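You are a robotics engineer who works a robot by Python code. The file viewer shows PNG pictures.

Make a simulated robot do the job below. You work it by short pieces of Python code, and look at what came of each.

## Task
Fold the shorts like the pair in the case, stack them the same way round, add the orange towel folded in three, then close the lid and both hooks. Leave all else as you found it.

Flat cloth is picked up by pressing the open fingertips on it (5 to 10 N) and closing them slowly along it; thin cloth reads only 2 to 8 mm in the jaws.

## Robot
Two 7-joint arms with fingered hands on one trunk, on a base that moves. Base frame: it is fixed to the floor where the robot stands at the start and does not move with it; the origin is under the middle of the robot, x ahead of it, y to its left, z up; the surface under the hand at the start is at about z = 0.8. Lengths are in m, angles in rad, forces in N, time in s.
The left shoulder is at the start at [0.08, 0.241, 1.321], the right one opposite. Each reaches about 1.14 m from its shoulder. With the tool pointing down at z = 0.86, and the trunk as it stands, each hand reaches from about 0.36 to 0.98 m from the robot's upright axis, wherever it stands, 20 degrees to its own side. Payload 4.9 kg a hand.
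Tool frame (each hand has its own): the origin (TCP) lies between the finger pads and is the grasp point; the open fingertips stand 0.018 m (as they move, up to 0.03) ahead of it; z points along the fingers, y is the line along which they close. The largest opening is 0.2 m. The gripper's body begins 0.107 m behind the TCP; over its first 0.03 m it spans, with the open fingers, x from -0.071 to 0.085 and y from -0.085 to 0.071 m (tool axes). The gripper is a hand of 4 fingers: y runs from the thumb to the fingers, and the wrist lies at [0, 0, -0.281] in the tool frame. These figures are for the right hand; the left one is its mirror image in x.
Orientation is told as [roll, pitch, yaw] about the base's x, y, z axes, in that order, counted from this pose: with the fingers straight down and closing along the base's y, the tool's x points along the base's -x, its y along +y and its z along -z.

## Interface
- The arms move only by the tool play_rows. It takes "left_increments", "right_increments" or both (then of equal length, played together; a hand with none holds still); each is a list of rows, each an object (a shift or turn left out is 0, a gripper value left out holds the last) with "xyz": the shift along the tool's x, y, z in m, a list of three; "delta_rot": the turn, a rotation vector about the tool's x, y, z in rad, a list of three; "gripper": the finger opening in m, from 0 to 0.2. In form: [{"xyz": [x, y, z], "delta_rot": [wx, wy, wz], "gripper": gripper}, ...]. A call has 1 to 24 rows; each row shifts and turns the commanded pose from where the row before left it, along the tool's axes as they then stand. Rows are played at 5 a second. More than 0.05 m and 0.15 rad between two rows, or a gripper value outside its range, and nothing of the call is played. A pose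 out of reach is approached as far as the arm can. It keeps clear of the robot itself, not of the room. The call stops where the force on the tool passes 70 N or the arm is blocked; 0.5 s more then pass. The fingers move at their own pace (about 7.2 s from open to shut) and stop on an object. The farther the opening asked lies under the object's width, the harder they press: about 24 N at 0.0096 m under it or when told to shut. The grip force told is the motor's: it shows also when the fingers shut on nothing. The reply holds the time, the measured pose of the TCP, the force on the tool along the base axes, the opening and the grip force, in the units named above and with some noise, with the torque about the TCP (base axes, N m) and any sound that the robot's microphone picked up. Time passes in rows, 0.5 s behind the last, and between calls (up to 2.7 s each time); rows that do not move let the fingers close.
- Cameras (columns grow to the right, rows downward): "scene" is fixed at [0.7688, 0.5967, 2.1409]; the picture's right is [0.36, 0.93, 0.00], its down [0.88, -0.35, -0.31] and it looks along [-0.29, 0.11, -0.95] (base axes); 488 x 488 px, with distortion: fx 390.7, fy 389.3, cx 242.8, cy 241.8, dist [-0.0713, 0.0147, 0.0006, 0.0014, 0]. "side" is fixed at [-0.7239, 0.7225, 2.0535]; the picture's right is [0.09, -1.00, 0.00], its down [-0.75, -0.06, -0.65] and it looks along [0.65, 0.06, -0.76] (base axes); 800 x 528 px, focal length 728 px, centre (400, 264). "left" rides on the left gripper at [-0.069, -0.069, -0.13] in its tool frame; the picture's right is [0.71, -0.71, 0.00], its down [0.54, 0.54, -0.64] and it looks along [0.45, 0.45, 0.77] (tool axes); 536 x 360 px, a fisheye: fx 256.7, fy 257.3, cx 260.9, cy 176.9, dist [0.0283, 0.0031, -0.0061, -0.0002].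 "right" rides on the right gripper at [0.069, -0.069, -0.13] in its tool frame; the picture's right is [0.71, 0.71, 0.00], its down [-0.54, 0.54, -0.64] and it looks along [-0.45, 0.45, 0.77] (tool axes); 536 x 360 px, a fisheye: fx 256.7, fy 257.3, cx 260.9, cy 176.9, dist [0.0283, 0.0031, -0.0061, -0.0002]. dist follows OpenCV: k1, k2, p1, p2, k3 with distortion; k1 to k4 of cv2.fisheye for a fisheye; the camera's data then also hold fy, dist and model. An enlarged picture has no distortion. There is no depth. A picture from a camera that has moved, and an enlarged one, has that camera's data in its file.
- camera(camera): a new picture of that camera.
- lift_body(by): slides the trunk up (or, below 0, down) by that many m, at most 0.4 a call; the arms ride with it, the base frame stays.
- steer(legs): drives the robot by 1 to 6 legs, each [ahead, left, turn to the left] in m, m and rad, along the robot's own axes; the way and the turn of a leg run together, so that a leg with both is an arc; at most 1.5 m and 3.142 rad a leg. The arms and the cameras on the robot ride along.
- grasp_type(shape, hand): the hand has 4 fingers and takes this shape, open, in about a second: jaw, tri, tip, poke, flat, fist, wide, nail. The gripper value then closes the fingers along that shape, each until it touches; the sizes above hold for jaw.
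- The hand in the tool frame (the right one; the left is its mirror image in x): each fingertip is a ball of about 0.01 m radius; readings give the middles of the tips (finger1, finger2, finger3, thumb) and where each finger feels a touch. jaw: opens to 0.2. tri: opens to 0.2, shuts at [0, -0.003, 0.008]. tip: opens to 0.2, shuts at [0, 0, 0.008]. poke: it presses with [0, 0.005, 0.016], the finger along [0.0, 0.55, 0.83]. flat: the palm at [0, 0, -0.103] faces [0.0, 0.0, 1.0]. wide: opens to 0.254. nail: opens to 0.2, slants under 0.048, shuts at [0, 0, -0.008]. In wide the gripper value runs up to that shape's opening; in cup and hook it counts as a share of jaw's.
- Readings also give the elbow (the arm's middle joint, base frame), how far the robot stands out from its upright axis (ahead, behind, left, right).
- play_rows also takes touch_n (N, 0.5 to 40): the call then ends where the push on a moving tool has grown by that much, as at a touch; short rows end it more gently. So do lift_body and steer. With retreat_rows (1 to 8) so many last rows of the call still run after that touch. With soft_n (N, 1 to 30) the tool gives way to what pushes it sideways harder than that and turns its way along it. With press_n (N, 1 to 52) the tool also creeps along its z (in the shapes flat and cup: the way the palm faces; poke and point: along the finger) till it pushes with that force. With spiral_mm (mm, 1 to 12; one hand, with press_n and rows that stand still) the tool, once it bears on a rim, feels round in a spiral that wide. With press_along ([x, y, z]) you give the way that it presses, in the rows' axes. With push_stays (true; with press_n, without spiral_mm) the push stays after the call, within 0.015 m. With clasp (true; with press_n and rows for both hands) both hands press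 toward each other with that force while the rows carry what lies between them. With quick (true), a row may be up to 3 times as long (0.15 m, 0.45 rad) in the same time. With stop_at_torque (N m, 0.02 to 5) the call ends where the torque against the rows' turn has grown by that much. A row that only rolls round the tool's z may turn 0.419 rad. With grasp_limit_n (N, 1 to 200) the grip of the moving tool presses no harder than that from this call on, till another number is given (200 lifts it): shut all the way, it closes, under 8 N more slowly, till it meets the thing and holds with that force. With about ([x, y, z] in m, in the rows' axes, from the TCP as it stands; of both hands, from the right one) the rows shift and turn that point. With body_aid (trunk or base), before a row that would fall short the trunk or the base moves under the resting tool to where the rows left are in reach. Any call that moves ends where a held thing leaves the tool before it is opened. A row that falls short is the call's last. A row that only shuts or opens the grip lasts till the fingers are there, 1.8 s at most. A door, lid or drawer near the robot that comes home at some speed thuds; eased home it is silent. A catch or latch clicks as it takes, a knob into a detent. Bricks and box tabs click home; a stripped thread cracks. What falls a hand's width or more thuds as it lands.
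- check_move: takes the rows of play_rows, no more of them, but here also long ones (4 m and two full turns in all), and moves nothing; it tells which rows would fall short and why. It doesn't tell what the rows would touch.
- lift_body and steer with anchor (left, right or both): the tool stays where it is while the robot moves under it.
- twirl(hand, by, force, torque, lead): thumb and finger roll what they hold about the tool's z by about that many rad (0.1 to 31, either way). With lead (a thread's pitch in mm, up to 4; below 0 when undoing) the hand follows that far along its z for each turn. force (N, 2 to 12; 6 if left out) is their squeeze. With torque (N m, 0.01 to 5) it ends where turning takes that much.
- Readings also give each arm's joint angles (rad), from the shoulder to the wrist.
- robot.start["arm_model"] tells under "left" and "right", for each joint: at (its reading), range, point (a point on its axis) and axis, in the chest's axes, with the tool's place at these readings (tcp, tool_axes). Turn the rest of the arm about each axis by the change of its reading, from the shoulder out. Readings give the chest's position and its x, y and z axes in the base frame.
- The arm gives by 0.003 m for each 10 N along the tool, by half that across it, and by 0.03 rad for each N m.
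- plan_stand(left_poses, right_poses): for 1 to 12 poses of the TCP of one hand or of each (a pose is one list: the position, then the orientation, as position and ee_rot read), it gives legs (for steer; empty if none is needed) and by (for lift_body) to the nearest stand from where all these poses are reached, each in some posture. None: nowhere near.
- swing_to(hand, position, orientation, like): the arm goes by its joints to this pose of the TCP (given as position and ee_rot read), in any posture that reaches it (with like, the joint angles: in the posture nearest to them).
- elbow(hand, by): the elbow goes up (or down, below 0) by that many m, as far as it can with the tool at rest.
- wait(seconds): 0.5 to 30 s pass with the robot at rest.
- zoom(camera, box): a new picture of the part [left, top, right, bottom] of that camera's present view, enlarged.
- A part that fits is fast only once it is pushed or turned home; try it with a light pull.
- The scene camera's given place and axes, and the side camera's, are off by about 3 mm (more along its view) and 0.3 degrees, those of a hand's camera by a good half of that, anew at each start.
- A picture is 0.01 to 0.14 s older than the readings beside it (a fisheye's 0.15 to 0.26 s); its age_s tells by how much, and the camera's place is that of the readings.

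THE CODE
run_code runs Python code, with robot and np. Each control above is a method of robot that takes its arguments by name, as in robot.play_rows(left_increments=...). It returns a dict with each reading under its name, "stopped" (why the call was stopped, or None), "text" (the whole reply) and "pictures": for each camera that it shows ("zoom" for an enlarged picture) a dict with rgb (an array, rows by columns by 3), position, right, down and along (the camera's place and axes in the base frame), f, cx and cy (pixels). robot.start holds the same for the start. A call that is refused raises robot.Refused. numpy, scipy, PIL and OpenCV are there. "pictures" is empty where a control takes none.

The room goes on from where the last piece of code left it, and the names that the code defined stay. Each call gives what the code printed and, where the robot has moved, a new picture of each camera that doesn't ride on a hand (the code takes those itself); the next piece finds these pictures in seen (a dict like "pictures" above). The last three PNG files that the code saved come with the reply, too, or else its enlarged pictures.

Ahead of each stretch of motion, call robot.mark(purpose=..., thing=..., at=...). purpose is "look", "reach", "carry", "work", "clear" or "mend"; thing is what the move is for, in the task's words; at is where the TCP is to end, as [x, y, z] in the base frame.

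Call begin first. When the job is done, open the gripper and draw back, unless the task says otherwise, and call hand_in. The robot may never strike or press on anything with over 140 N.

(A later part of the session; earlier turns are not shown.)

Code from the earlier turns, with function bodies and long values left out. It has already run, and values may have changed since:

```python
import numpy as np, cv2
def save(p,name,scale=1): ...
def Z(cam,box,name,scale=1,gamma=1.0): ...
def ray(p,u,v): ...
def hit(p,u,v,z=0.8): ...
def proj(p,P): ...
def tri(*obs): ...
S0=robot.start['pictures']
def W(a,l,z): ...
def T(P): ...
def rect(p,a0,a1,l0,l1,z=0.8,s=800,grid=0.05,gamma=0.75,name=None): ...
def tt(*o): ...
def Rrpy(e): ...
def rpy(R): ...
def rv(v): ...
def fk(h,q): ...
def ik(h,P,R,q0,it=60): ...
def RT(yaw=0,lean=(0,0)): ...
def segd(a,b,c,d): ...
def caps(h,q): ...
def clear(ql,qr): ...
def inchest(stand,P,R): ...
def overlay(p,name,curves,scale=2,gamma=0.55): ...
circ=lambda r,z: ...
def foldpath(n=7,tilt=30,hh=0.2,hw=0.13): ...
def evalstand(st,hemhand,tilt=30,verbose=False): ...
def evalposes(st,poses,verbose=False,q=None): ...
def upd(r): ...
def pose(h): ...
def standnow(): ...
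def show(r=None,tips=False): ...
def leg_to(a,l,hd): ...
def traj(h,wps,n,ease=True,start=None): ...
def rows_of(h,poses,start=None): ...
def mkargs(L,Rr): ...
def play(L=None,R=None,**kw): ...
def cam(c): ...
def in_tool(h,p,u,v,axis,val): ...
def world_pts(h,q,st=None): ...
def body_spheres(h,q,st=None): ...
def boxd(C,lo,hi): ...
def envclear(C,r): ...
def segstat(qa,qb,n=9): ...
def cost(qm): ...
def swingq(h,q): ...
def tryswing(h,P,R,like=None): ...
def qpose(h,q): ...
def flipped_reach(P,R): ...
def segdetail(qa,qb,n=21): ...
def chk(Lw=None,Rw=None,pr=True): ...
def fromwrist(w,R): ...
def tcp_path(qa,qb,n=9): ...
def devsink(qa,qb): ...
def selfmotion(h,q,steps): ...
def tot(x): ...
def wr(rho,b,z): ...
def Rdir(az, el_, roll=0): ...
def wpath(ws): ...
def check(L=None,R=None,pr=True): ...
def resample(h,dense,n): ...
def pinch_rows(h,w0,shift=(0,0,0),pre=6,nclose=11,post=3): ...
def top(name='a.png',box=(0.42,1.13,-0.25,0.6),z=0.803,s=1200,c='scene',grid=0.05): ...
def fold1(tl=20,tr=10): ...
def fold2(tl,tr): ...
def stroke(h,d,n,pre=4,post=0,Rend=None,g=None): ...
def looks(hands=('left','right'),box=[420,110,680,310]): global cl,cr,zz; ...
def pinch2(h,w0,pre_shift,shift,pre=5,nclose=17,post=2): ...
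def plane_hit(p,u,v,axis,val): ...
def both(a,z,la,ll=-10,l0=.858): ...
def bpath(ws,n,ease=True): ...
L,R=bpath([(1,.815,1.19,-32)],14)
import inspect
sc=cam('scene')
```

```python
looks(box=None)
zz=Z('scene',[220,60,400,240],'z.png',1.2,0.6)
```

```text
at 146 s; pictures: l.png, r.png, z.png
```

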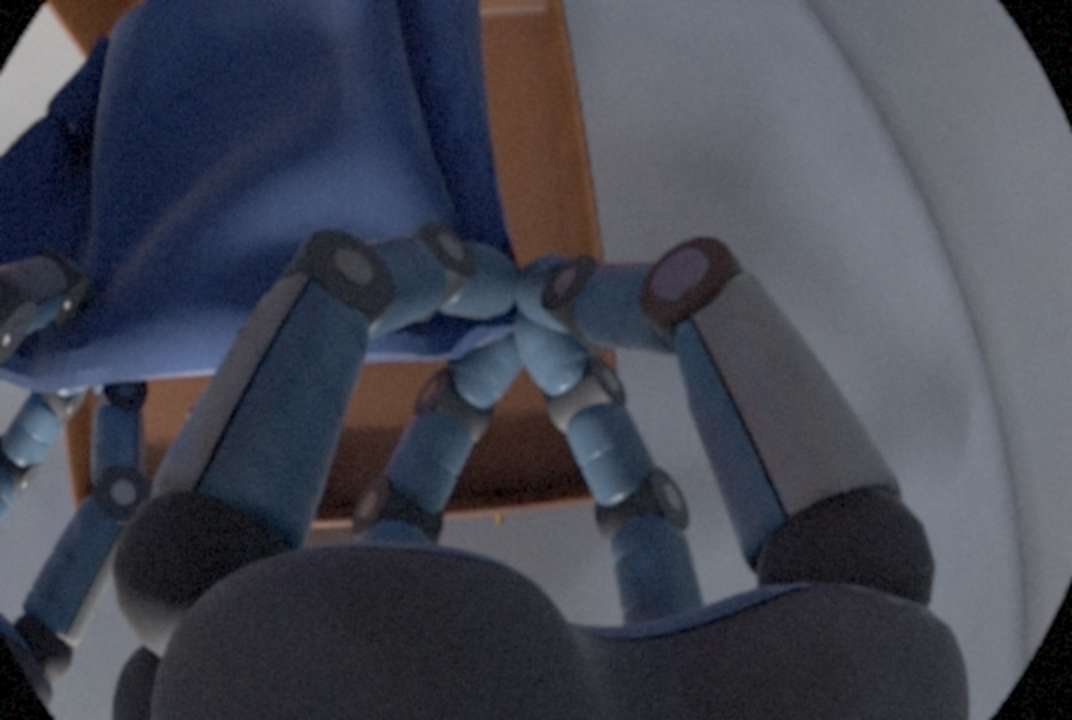

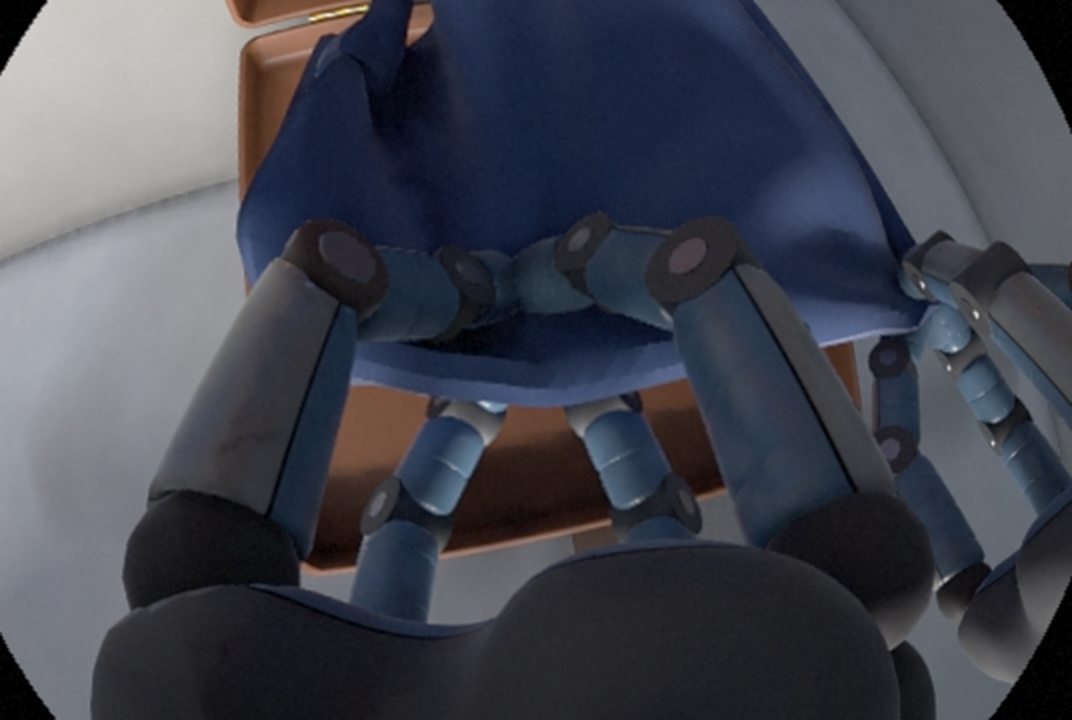

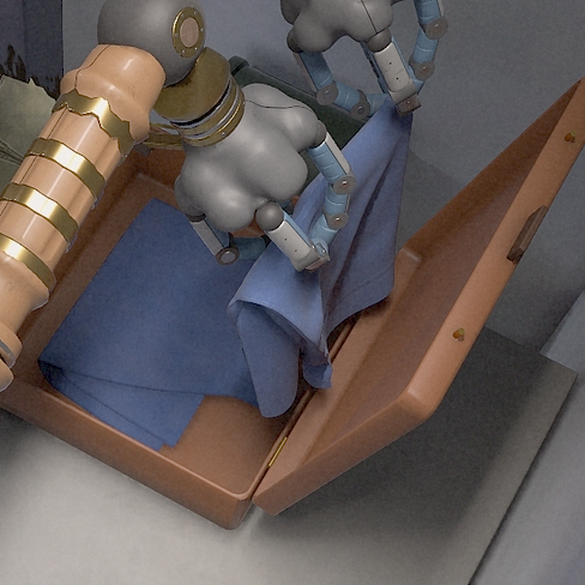

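```python
Lp,Rp=bpath([(0.45,0.83,1.11,-30,-11,.858),(1.0,0.812,1.0,-26,-13,.858)],11)
if check(Lp,Rp):
    robot.mark(purpose='carry',thing='shorts',at=list(map(float,W(0.61,0.856,0.875))))
    play(Lp,Rp); show()
    looks(box=None); zz=Z('scene',[220,60,400,240],'z.png',1.5,0.6)
```

```text
check: every row is in reach
t 148.9 stopped None stand [0.143 0.662 0.459 1.321]
  left T [0.812  0.8573 1.0003] zT [ 0.44  0.16 -0.88] yT [ 0.66 -0.73  0.2 ] F [-1.2 -5.1  0.7] w 0.013 gf 24.4 q [ 0.78  1.66 -1.8   2.16  1.02 -1.43  0.67] elb [0.56 1.19 1.35]
  right T [0.8124 0.6766 0.9785] zT [ 0.44  0.25 -0.86] yT [0.59 0.65 0.48] F [ 0.4  4.8 -0.4] w 0.0244 gf 23.6 q [ 0.64  1.32 -1.64  2.09  0.88 -1.33  0.7 ] elb [0.6  0.2  1.21]
  | left joints allow a turn about the tool's z of: [3.84, -2.793]
  | right joints allow a turn about the tool's z of: [3.142, -4.363]
at 149 s; pictures: scene, side, l.png, r.png, z.png
```

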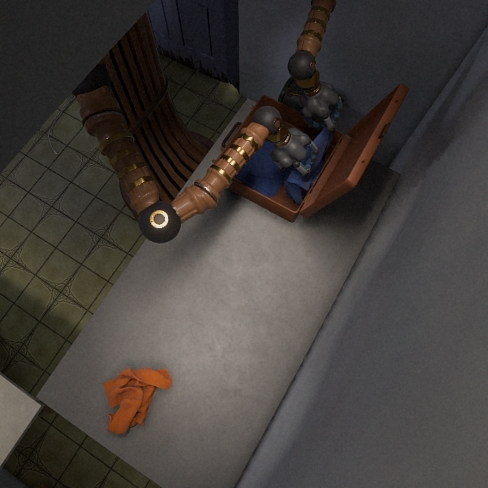

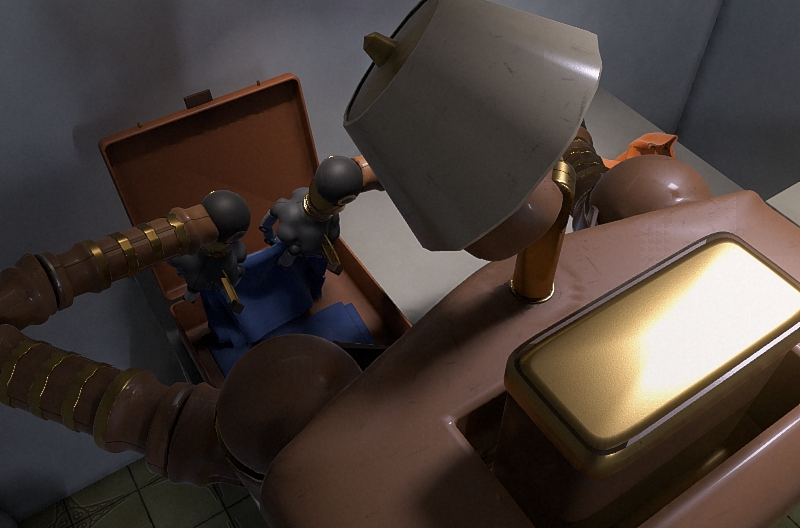

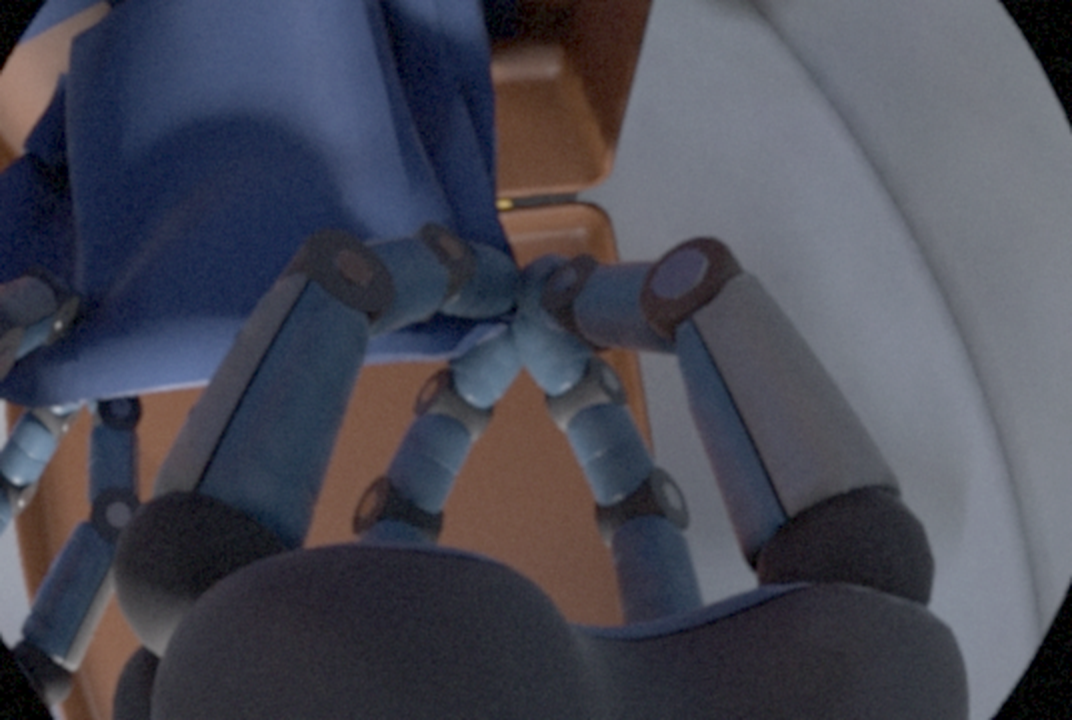

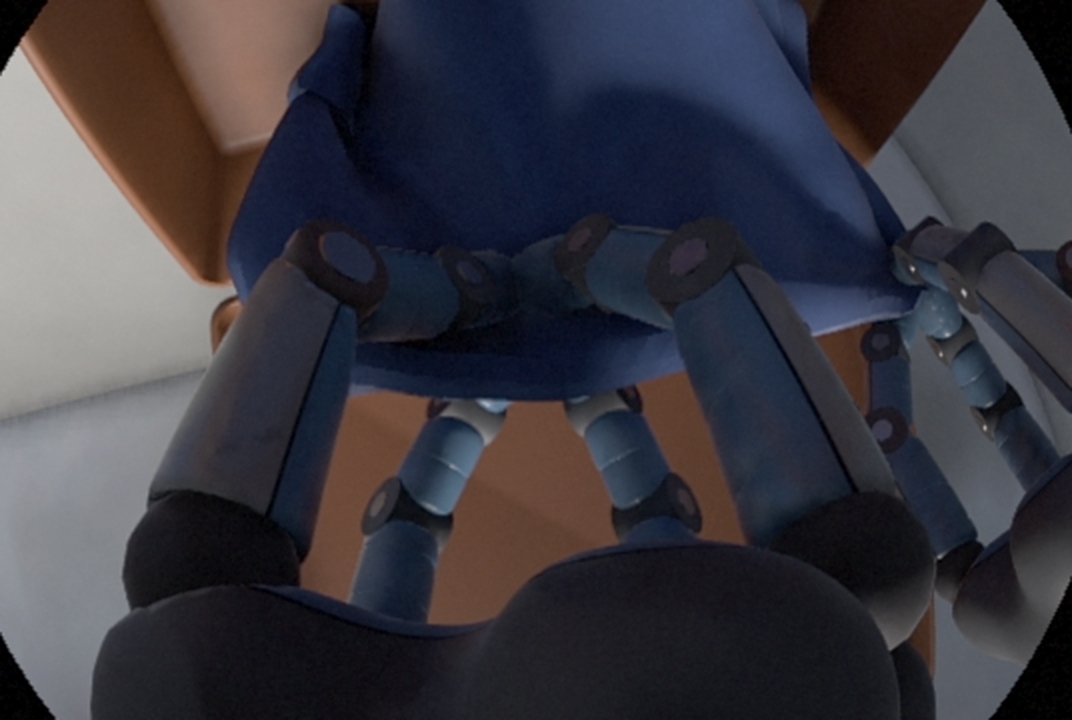

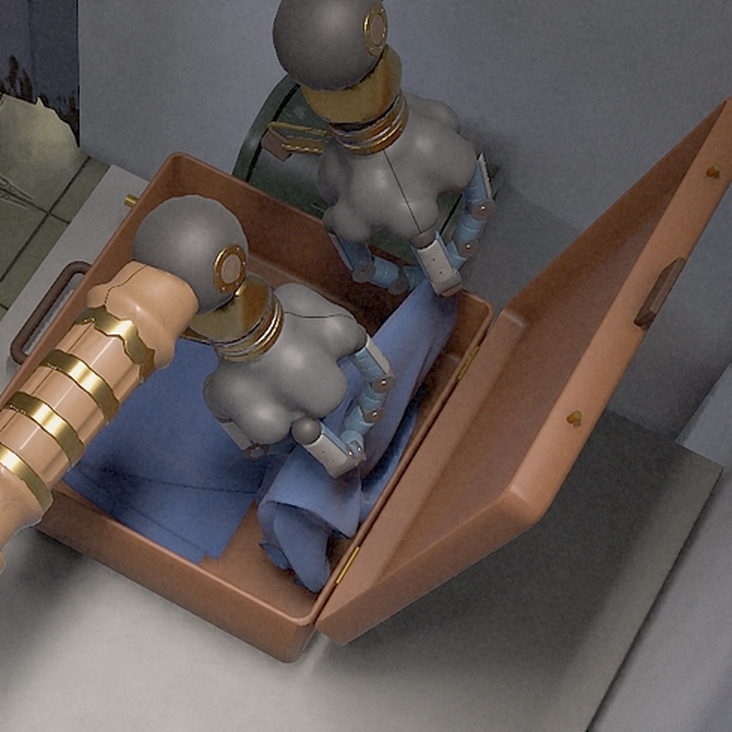

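```python
z1=Z('side',[170,220,390,390],'a.png',1.2,0.5)
z2=Z('scene',[270,120,350,215],'b.png',2,0.5)
```

```text
at 149 s; pictures: a.png, b.png
```

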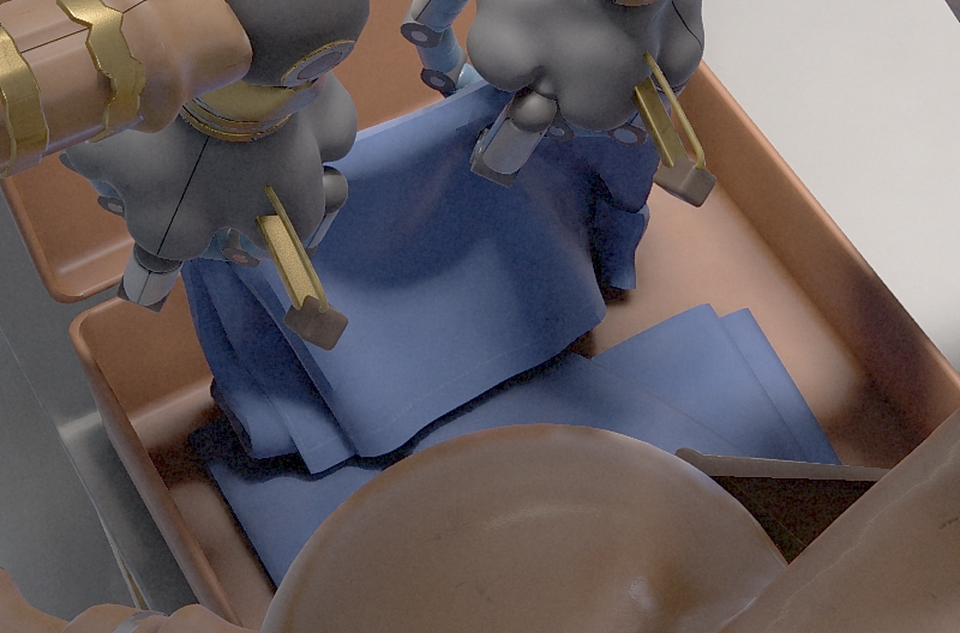

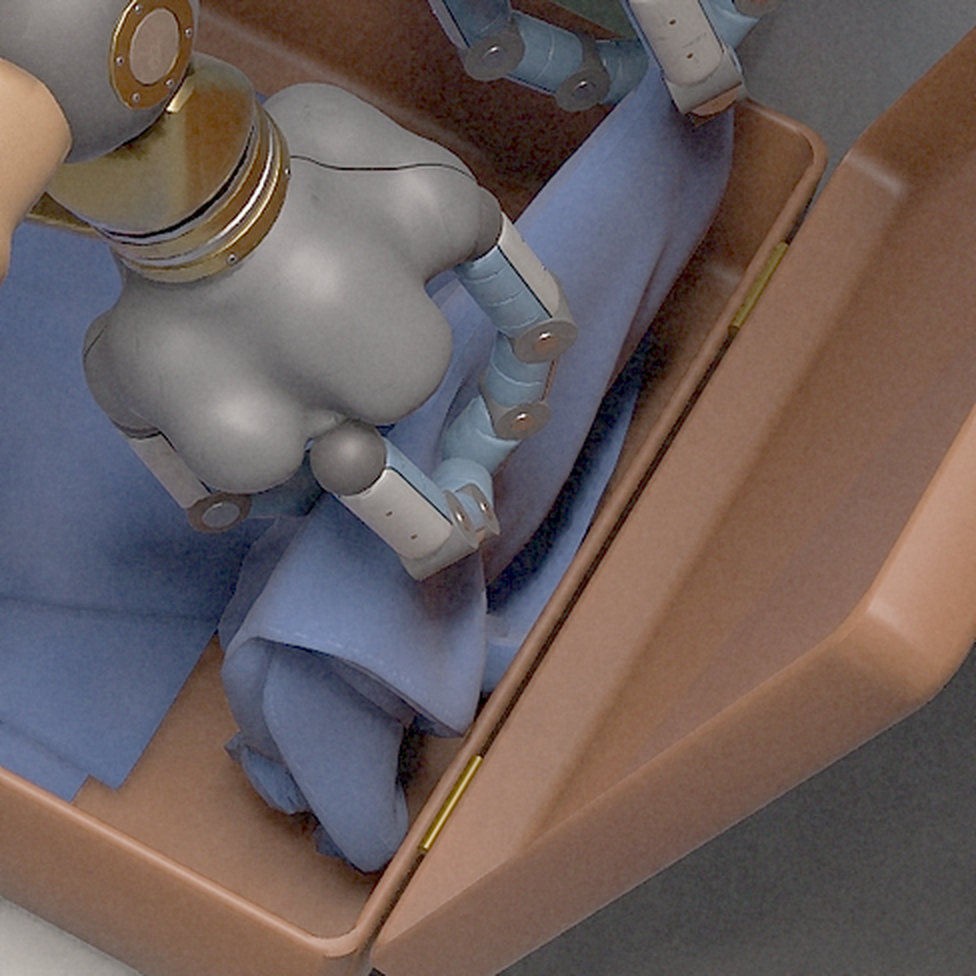

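```python
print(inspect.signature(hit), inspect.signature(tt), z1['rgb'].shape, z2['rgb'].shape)
for uv in [(313,472),(355,455),(480,385),(603,318),(632,290),(245,455),(208,463),(708,304),(748,309)]:
    print(uv,[T(hit(z1,(uv[0]/1.2,uv[1]/1.2),z)).round(3)[:2] for z in (0.806,0.82,0.835)])
```

```text
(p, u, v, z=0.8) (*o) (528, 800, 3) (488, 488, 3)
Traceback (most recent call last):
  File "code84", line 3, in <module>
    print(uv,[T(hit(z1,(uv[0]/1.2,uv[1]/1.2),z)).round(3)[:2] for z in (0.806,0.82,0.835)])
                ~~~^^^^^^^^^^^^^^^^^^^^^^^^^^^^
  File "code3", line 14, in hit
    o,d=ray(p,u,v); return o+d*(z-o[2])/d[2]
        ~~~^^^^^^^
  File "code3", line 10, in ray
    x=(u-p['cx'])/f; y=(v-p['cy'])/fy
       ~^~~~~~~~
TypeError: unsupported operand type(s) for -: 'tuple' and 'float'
at 149 s; pictures: none, as the robot has not moved
```

```python
for uv in [(313,472),(355,455),(480,385),(603,318),(632,290),(245,455),(208,463),(708,304),(748,309)]:
    print(uv,[T(hit(z1,uv[0]/1.2,uv[1]/1.2,z)).round(3)[:2] for z in (0.806,0.82,0.835)])
for uv in [(365,870),(290,810),(225,745),(485,690),(630,400)]:
    print('sc',uv,[T(hit(z2,uv[0]/2,uv[1]/2,z)).round(3)[:2] for z in (0.806,0.83,0.86)])
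```

```text
(313, 472) [array([0.773, 0.836]), array([0.763, 0.838]), array([0.752, 0.84 ])]
(355, 455) [array([0.771, 0.812]), array([0.761, 0.814]), array([0.75 , 0.817])]
(480, 385) [array([0.777, 0.732]), array([0.766, 0.735]), array([0.755, 0.738])]
(603, 318) [array([0.781, 0.65 ]), array([0.771, 0.654]), array([0.76 , 0.659])]
(632, 290) [array([0.79 , 0.626]), array([0.78, 0.63]), array([0.769, 0.635])]
(245, 455) [array([0.804, 0.863]), array([0.794, 0.865]), array([0.782, 0.867])]
(208, 463) [array([0.81 , 0.883]), array([0.8  , 0.884]), array([0.788, 0.886])]
(708, 304) [array([0.757, 0.594]), array([0.747, 0.599]), array([0.736, 0.604])]
(748, 309) [array([0.741, 0.576]), array([0.731, 0.581]), array([0.721, 0.586])]
sc (365, 870) [array([0.85 , 0.608]), array([0.853, 0.597]), array([0.855, 0.584])]
sc (290, 810) [array([0.815, 0.615]), array([0.818, 0.604]), array([0.822, 0.591])]
sc (225, 745) [array([0.782, 0.626]), array([0.785, 0.615]), array([0.789, 0.601])]
sc (485, 690) [array([0.854, 0.696]), array([0.856, 0.683]), array([0.859, 0.668])]
sc (630, 400) [array([0.845, 0.833]), array([0.847, 0.819]), array([0.85, 0.8 ])]
at 149 s; pictures: none, as the robot has not moved
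```

```python
Lp,Rp=bpath([(0.12,0.797,0.983,-26,-13,.858),(0.3,0.755,0.972,-25,-14,.858),(0.62,0.68,0.935,-25,-15,.857),(1.0,0.61,0.89,-24,-15,.856)],16)
if check(Lp,Rp):
    play(Lp,Rp); show()
    looks(box=None); zz=Z('scene',[220,80,360,220],'z.png',2,0.55)
```

```text
check: every row is in reach
t 152.7 stopped None stand [0.143 0.662 0.459 1.322]
  left T [0.6108 0.8556 0.8908] zT [ 0.41  0.2  -0.89] yT [ 0.68 -0.72  0.15] F [-2.6 -2.2  1.3] w 0.013 gf 24.4 q [ 0.77  1.48 -2.13  2.52  0.7  -1.65  1.06] elb [0.56 1.19 1.26]
  right T [0.6103 0.6755 0.8686] zT [ 0.4   0.28 -0.87] yT [0.61 0.63 0.49] F [ 0.9  3.4 -2.1] w 0.0244 gf 24.2 q [ 0.77  1.1  -2.02  2.42  0.46 -1.44  0.98] elb [0.53 0.18 1.1 ]
  | left joints allow a turn about the tool's z of: [4.538, -2.443]
  | right joints allow a turn about the tool's z of: [2.967, -5.061]
at 153 s; pictures: scene, side, l.png, r.png, z.png
```

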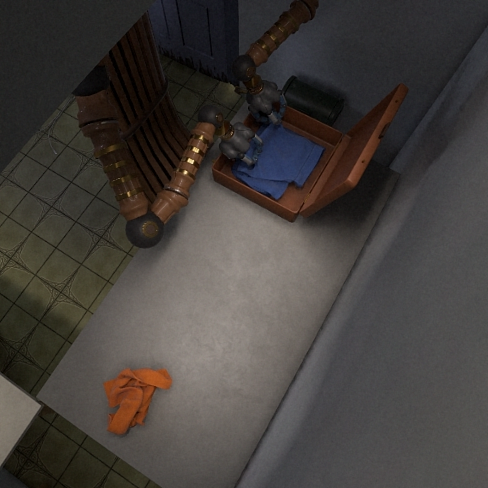

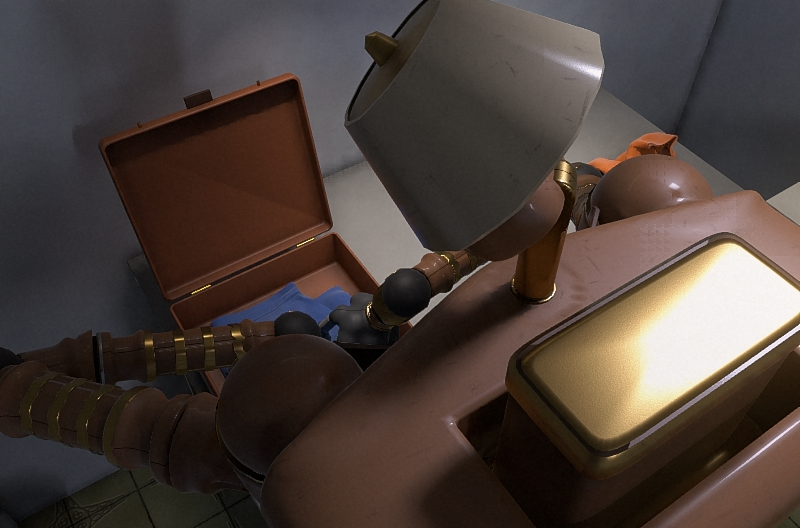

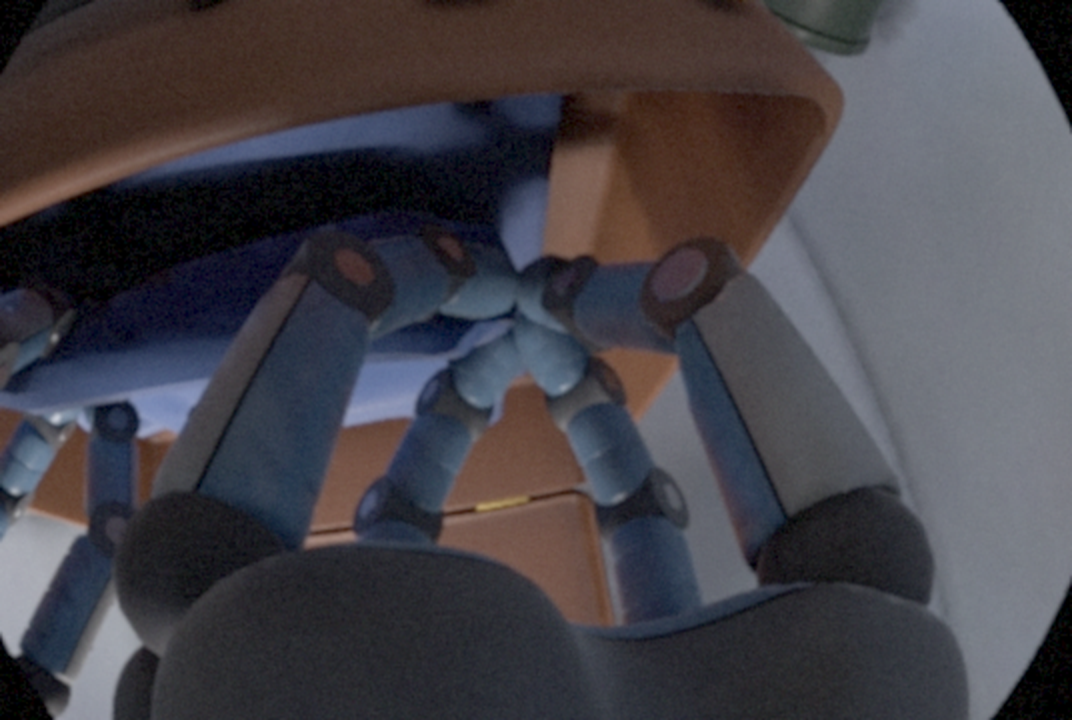

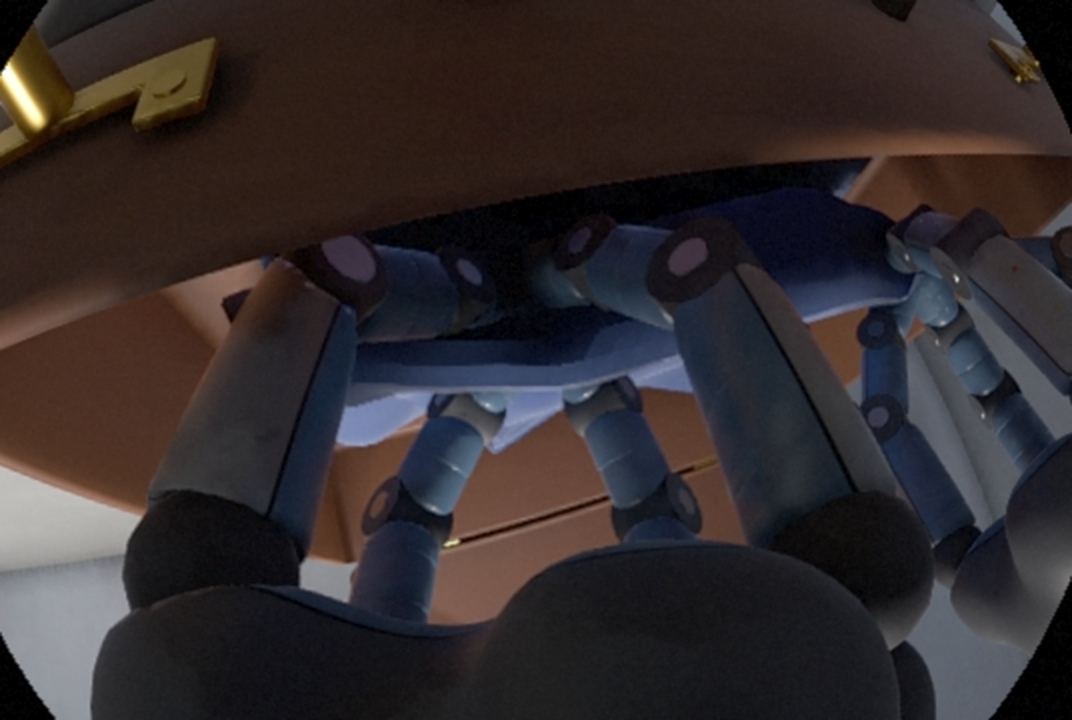

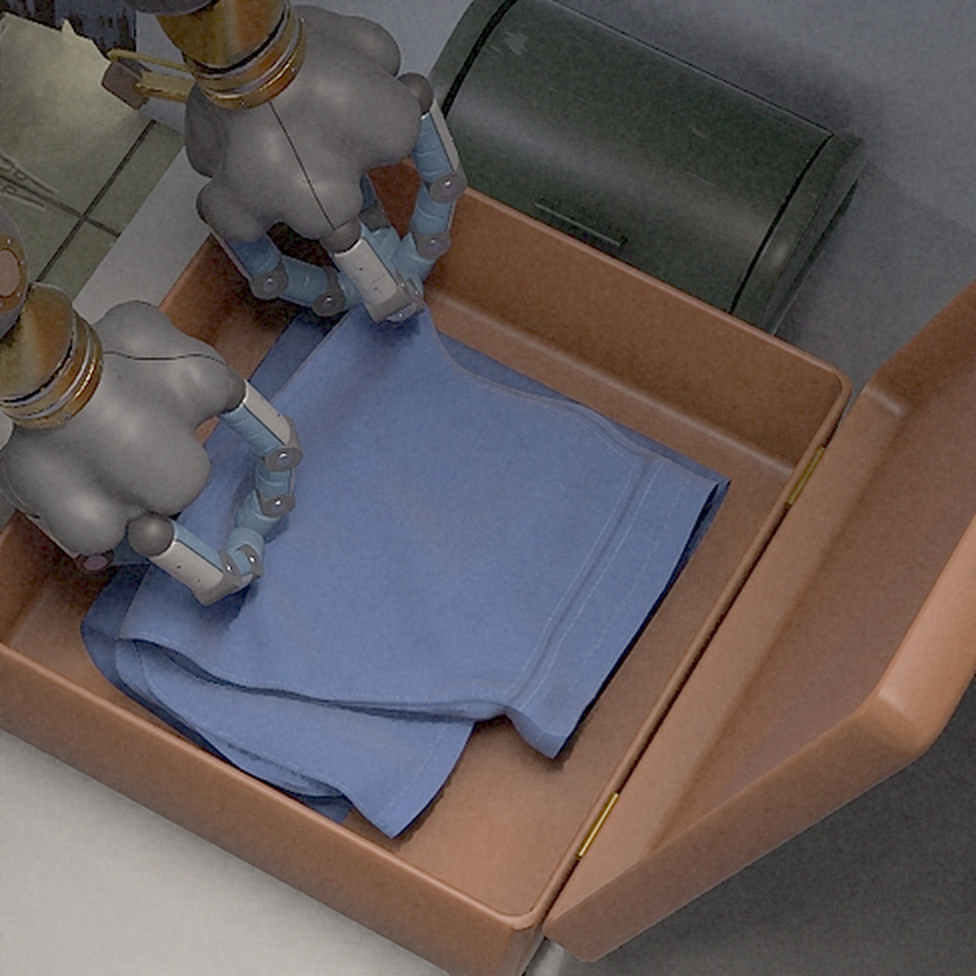

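```python
rect(zz,0.48,0.92,0.5,0.95,0.815,1800,0.05,0.55,'a.png')
im=np.hstack([S0['scene']['rgb'][60:230,210:420],seen['scene']['rgb'][60:230,210:420]])
save((255*(im/255.)**0.55).astype(np.uint8),'b.png',3)
```

```text
at 153 s; pictures: a.png, b.png
```

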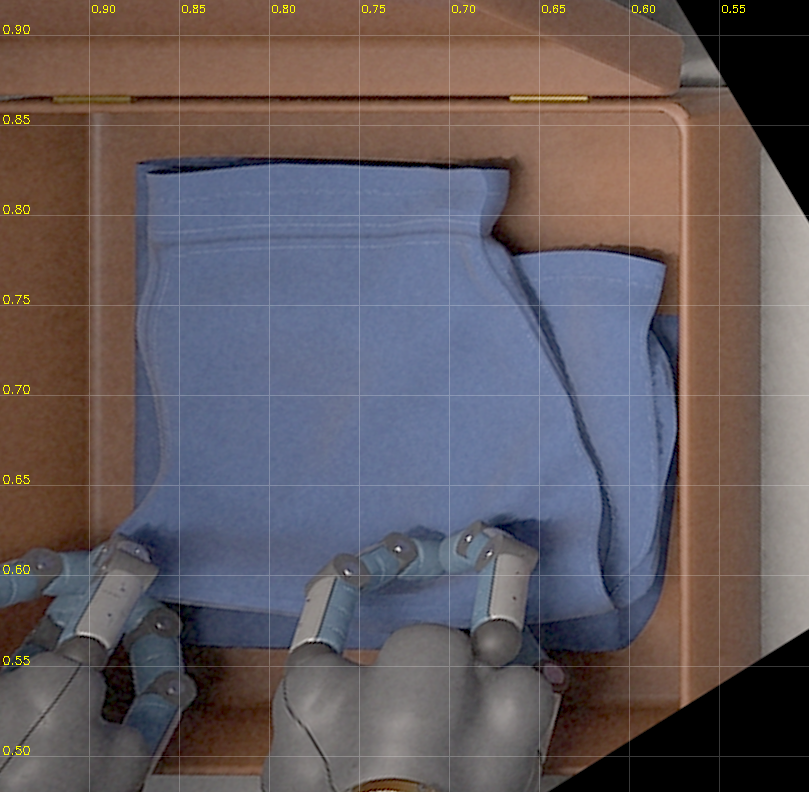

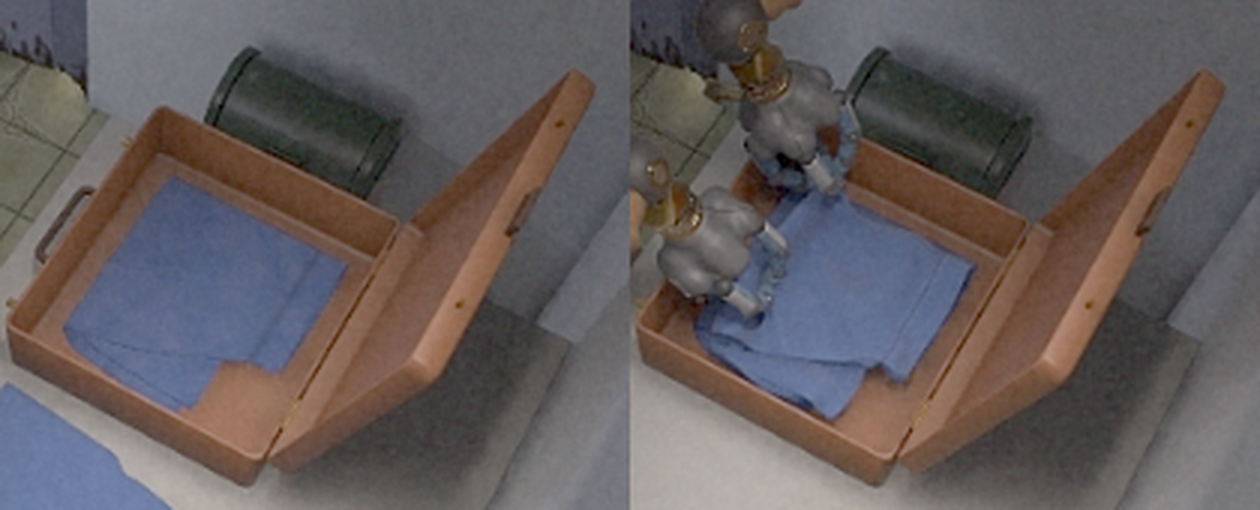

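```python
def bp2(ws,n,gl,gr,ease=True):
    Lp,Rp=bpath(ws,n,ease); return [(p,r,gl) for p,r,g in Lp],[(p,r,gr) for p,r,g in Rp]
def cont(h,prev,wps,n,ease=True): return traj(h,wps,n,ease,start=prev[-1][:2])
L1,R1=bp2([(1.0,0.608,0.872,-22,-15,.857)],3,0.0,0.0)
L1+= [(L1[-1][0],L1[-1][1],0.055)]*7; R1+=[(R1[-1][0],R1[-1][1],0.066)]*7
ws=[(0.4,0.607,0.925,-20,-15,.857),(1.0,0.585,1.01,-12,-12,.85)]
L2=cont('left',L1,[(w[0],*both(*w[1:])[0],0.055) for w in ws],11); R2=cont('right',R1,[(w[0],*both(*w[1:])[1],0.066) for w in ws],11)
if check(L1+L2,R1+R2):
    play(L1[:3],R1[:3],touch_n=None) if False else None
    robot.mark(purpose='clear',thing='shorts',at=list(map(float,W(0.585,0.85,1.01))))
    play(L1+L2,R1+R2); show()
    looks(box=None); zz=Z('scene',[220,80,360,220],'z.png',2,0.55)
```

```text
check: every row is in reach
t 158.4 stopped None stand [0.143 0.662 0.459 1.322]
  left T [0.5852 0.8505 1.0096] zT [ 0.2   0.16 -0.97] yT [ 0.71 -0.71  0.03] F [-2.5  1.  -0.1] w 0.0554 gf 0.0 q [ 0.85  1.61 -1.72  2.57  1.29 -1.65  0.93] elb [0.54 1.22 1.33]
  right T [0.5846 0.6678 0.988 ] zT [ 0.2   0.24 -0.95] yT [0.67 0.67 0.31] F [-1.6 -0.3 -1.7] w 0.0657 gf 0.1 q [ 0.67  1.23 -1.63  2.49  1.06 -1.61  0.99] elb [0.58 0.2  1.17]
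  | left joints allow a turn about the tool's z of: [4.014, -2.094]
  | right joints allow a turn about the tool's z of: [2.269, -4.538]
at 158 s; pictures: scene, side, l.png, r.png, z.png
```

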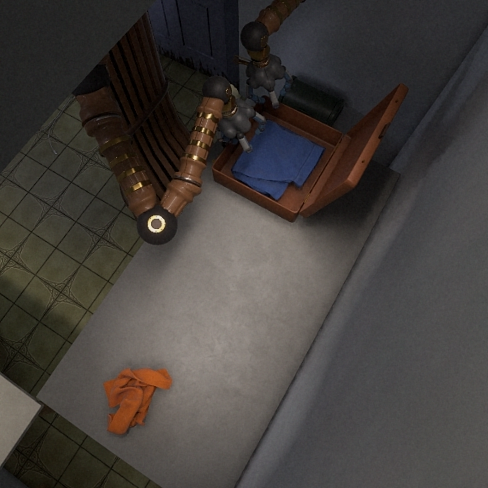

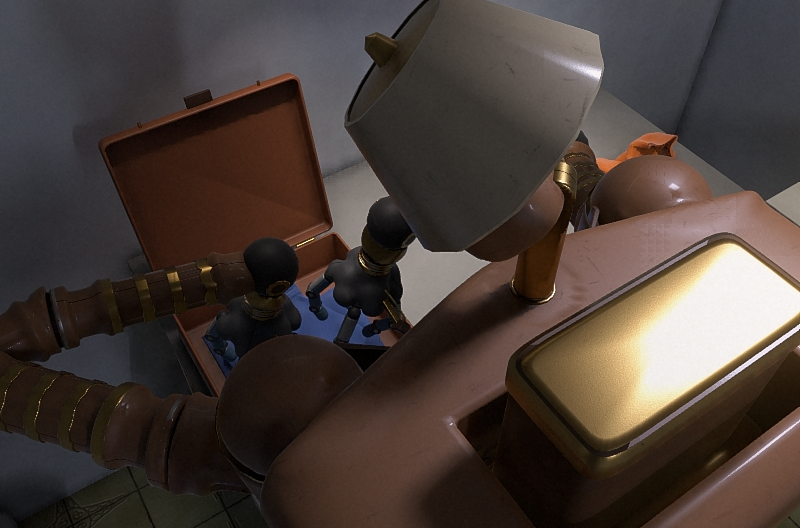

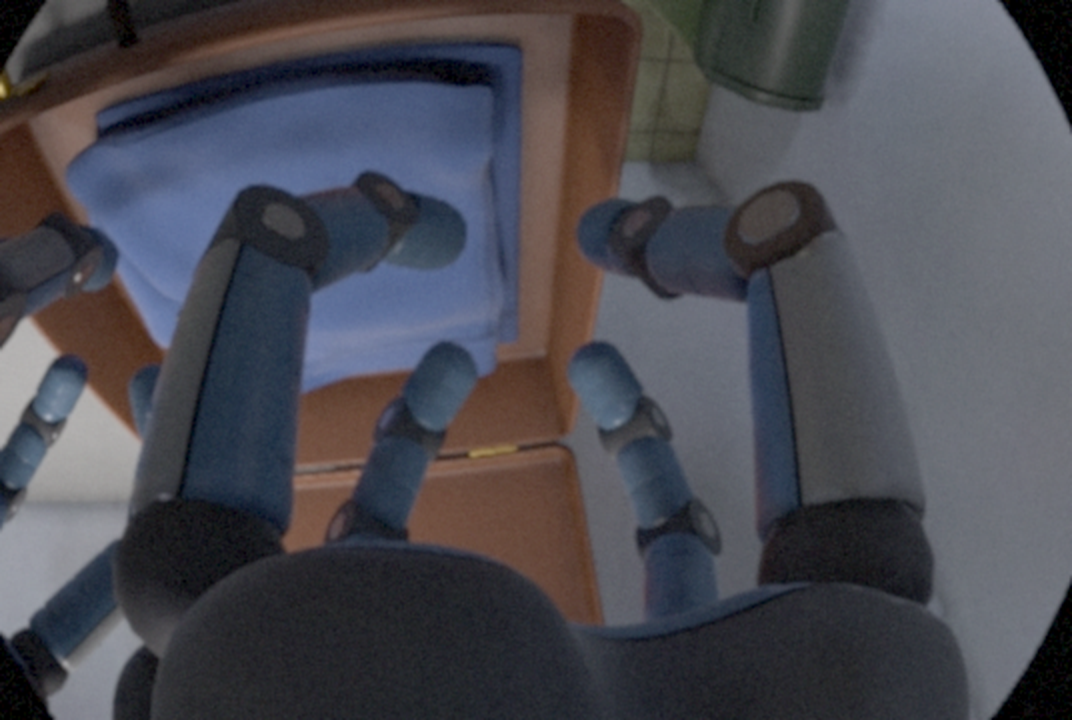

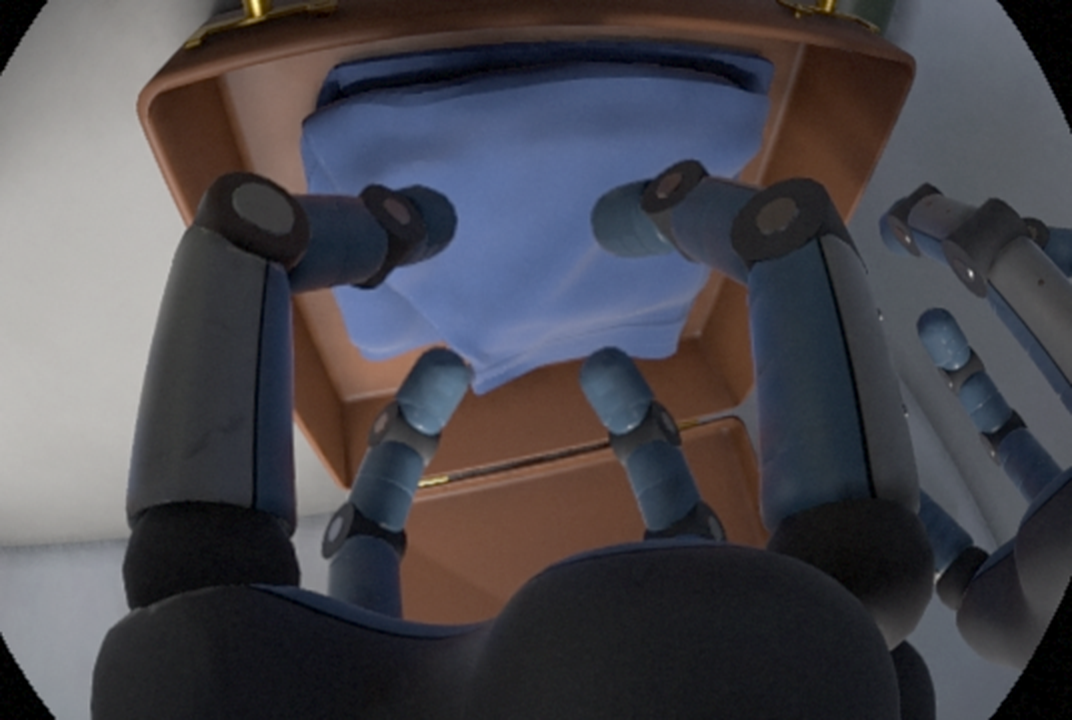

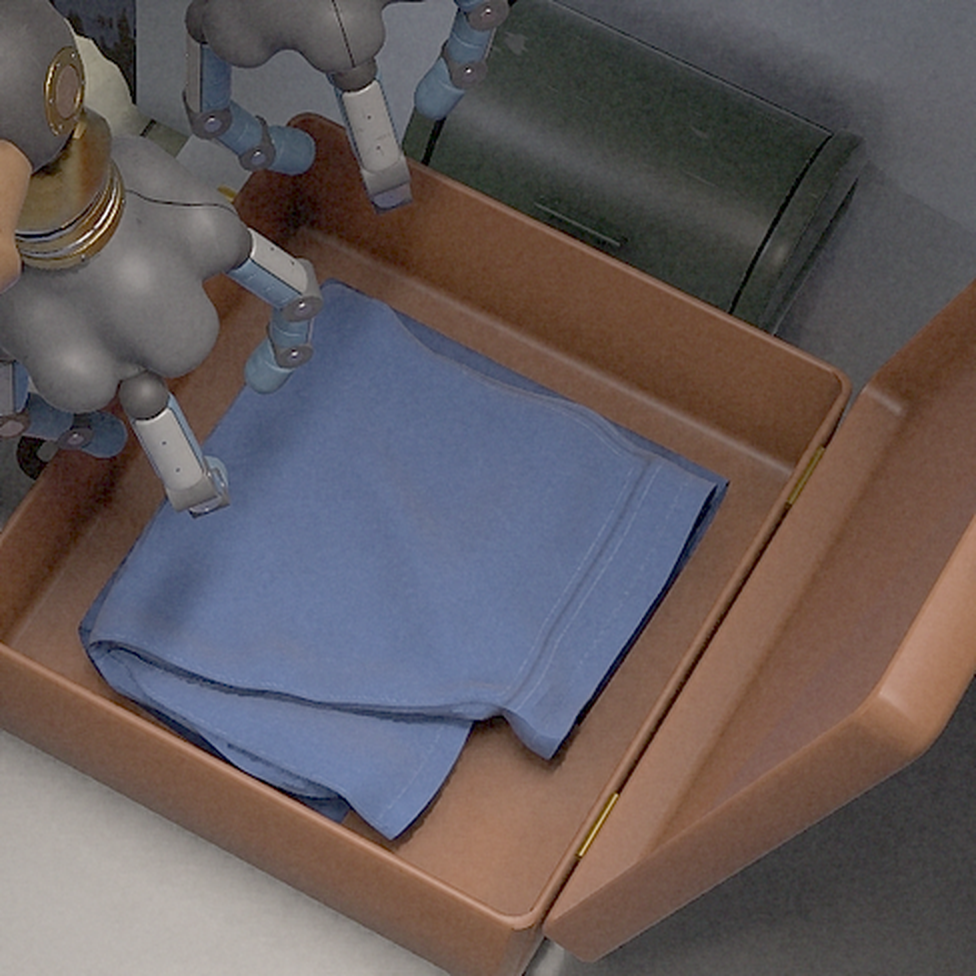

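```python
rect(zz,0.48,0.92,0.5,0.95,0.82,1500,0.05,0.55,'c.png')
zt=Z('scene',[95,358,180,443],'a.png',2,0.8)
rect(zt,0.55,0.85,-0.43,-0.08,0.81,3000,0.05,0.8,'b.png')
```

```text
at 158 s; pictures: c.png, a.png, b.png
```

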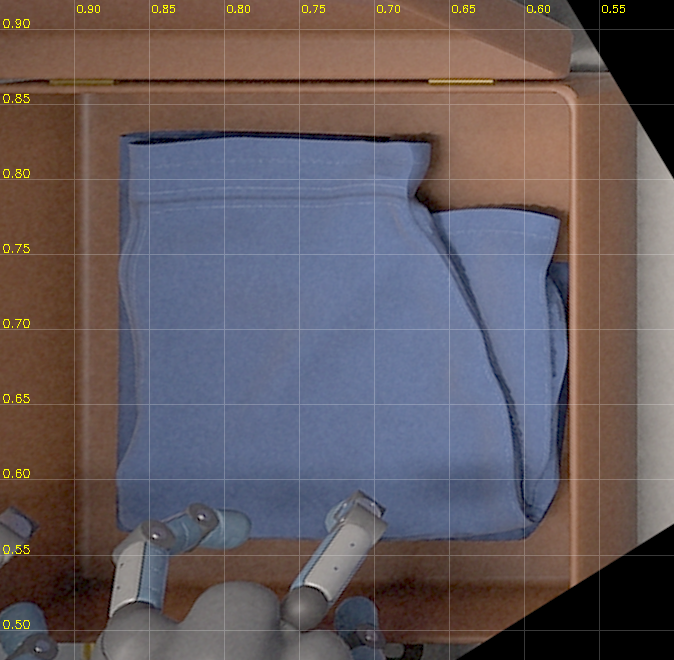

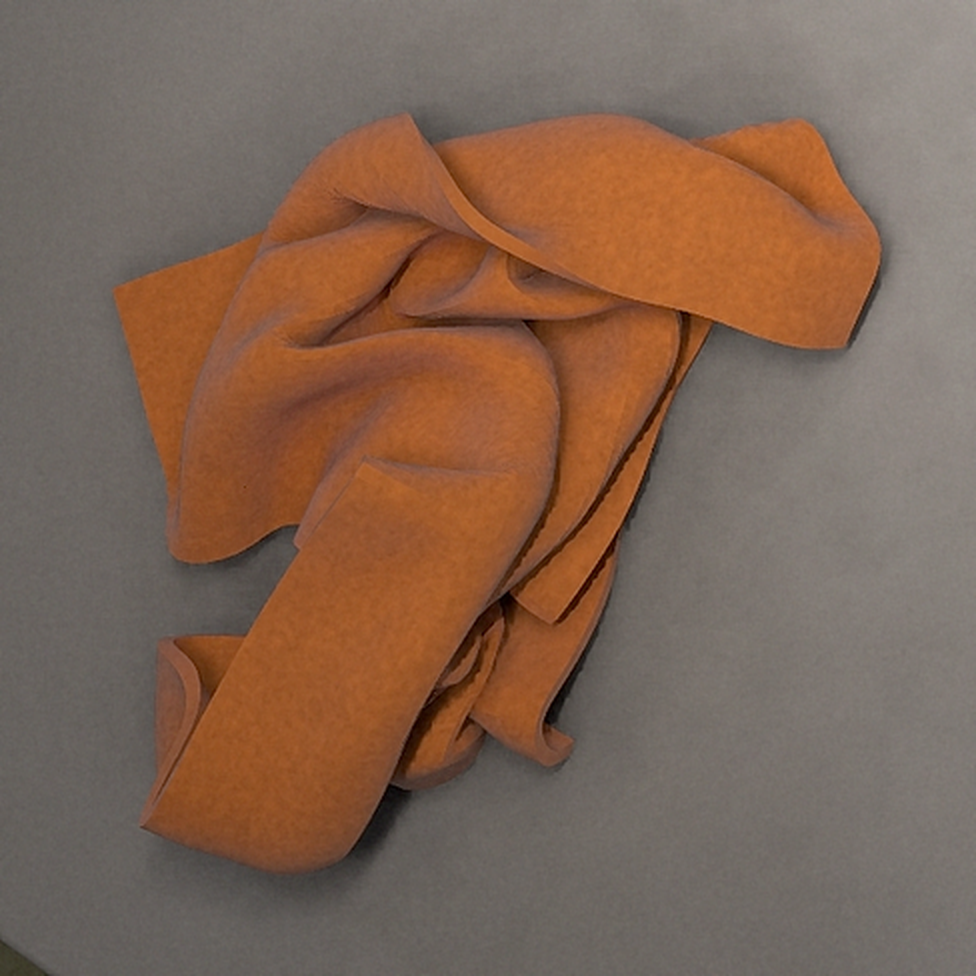

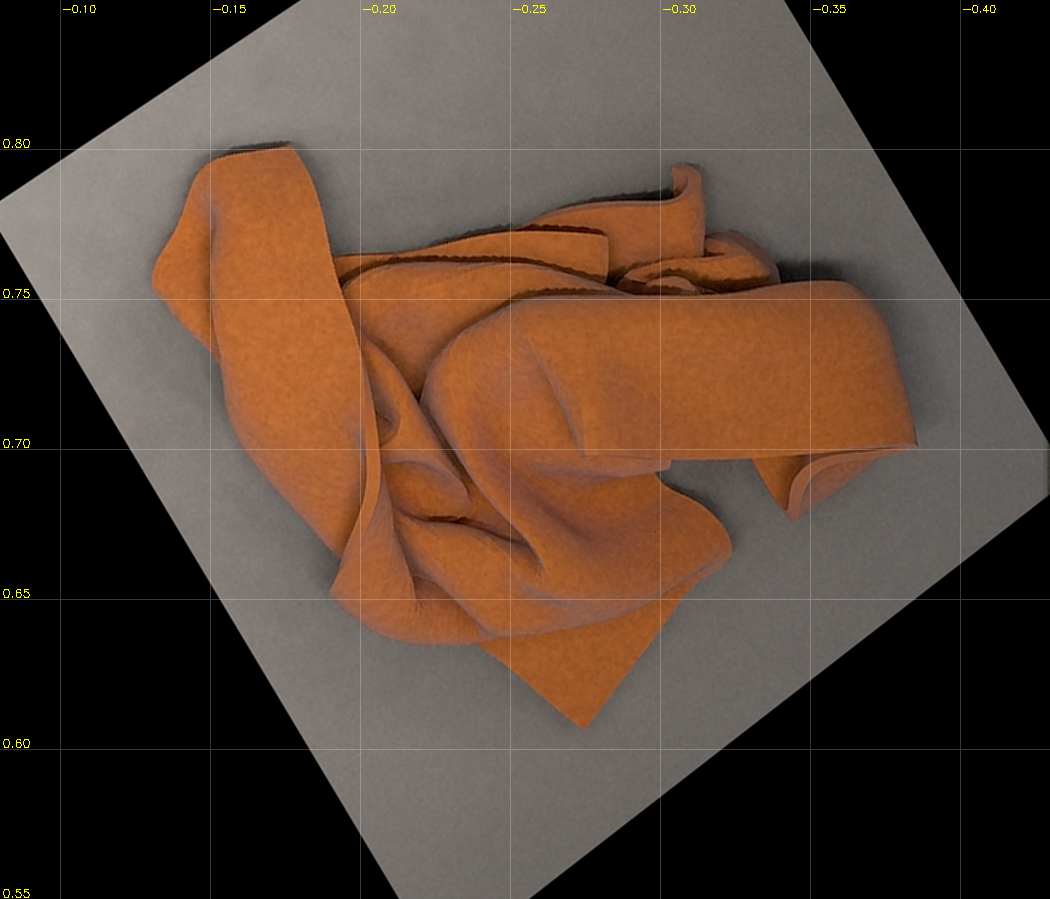

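```python
c=proj(S0['side'],[W(0.7,-0.26,0.82)])[0]; print(c)
im=S0['side']['rgb'][int(c[1])-45:int(c[1])+45,int(c[0])-65:int(c[0])+65]
save(cv2.resize(im,None,fx=7,fy=7,interpolation=cv2.INTER_CUBIC),'a.png',1)
zs=Z('side',[int(c[0])-66,int(c[1])-44,int(c[0])+66,int(c[1])+44],'b.png',1.3,0.8)
print(T(S0['side']['position']),T(S0['scene']['position']))
```

```text
[645.2892 168.569 ]
[-0.1299  1.0145  2.0535] [0.9732 0.001  2.1409]
at 158 s; pictures: a.png, b.png
```

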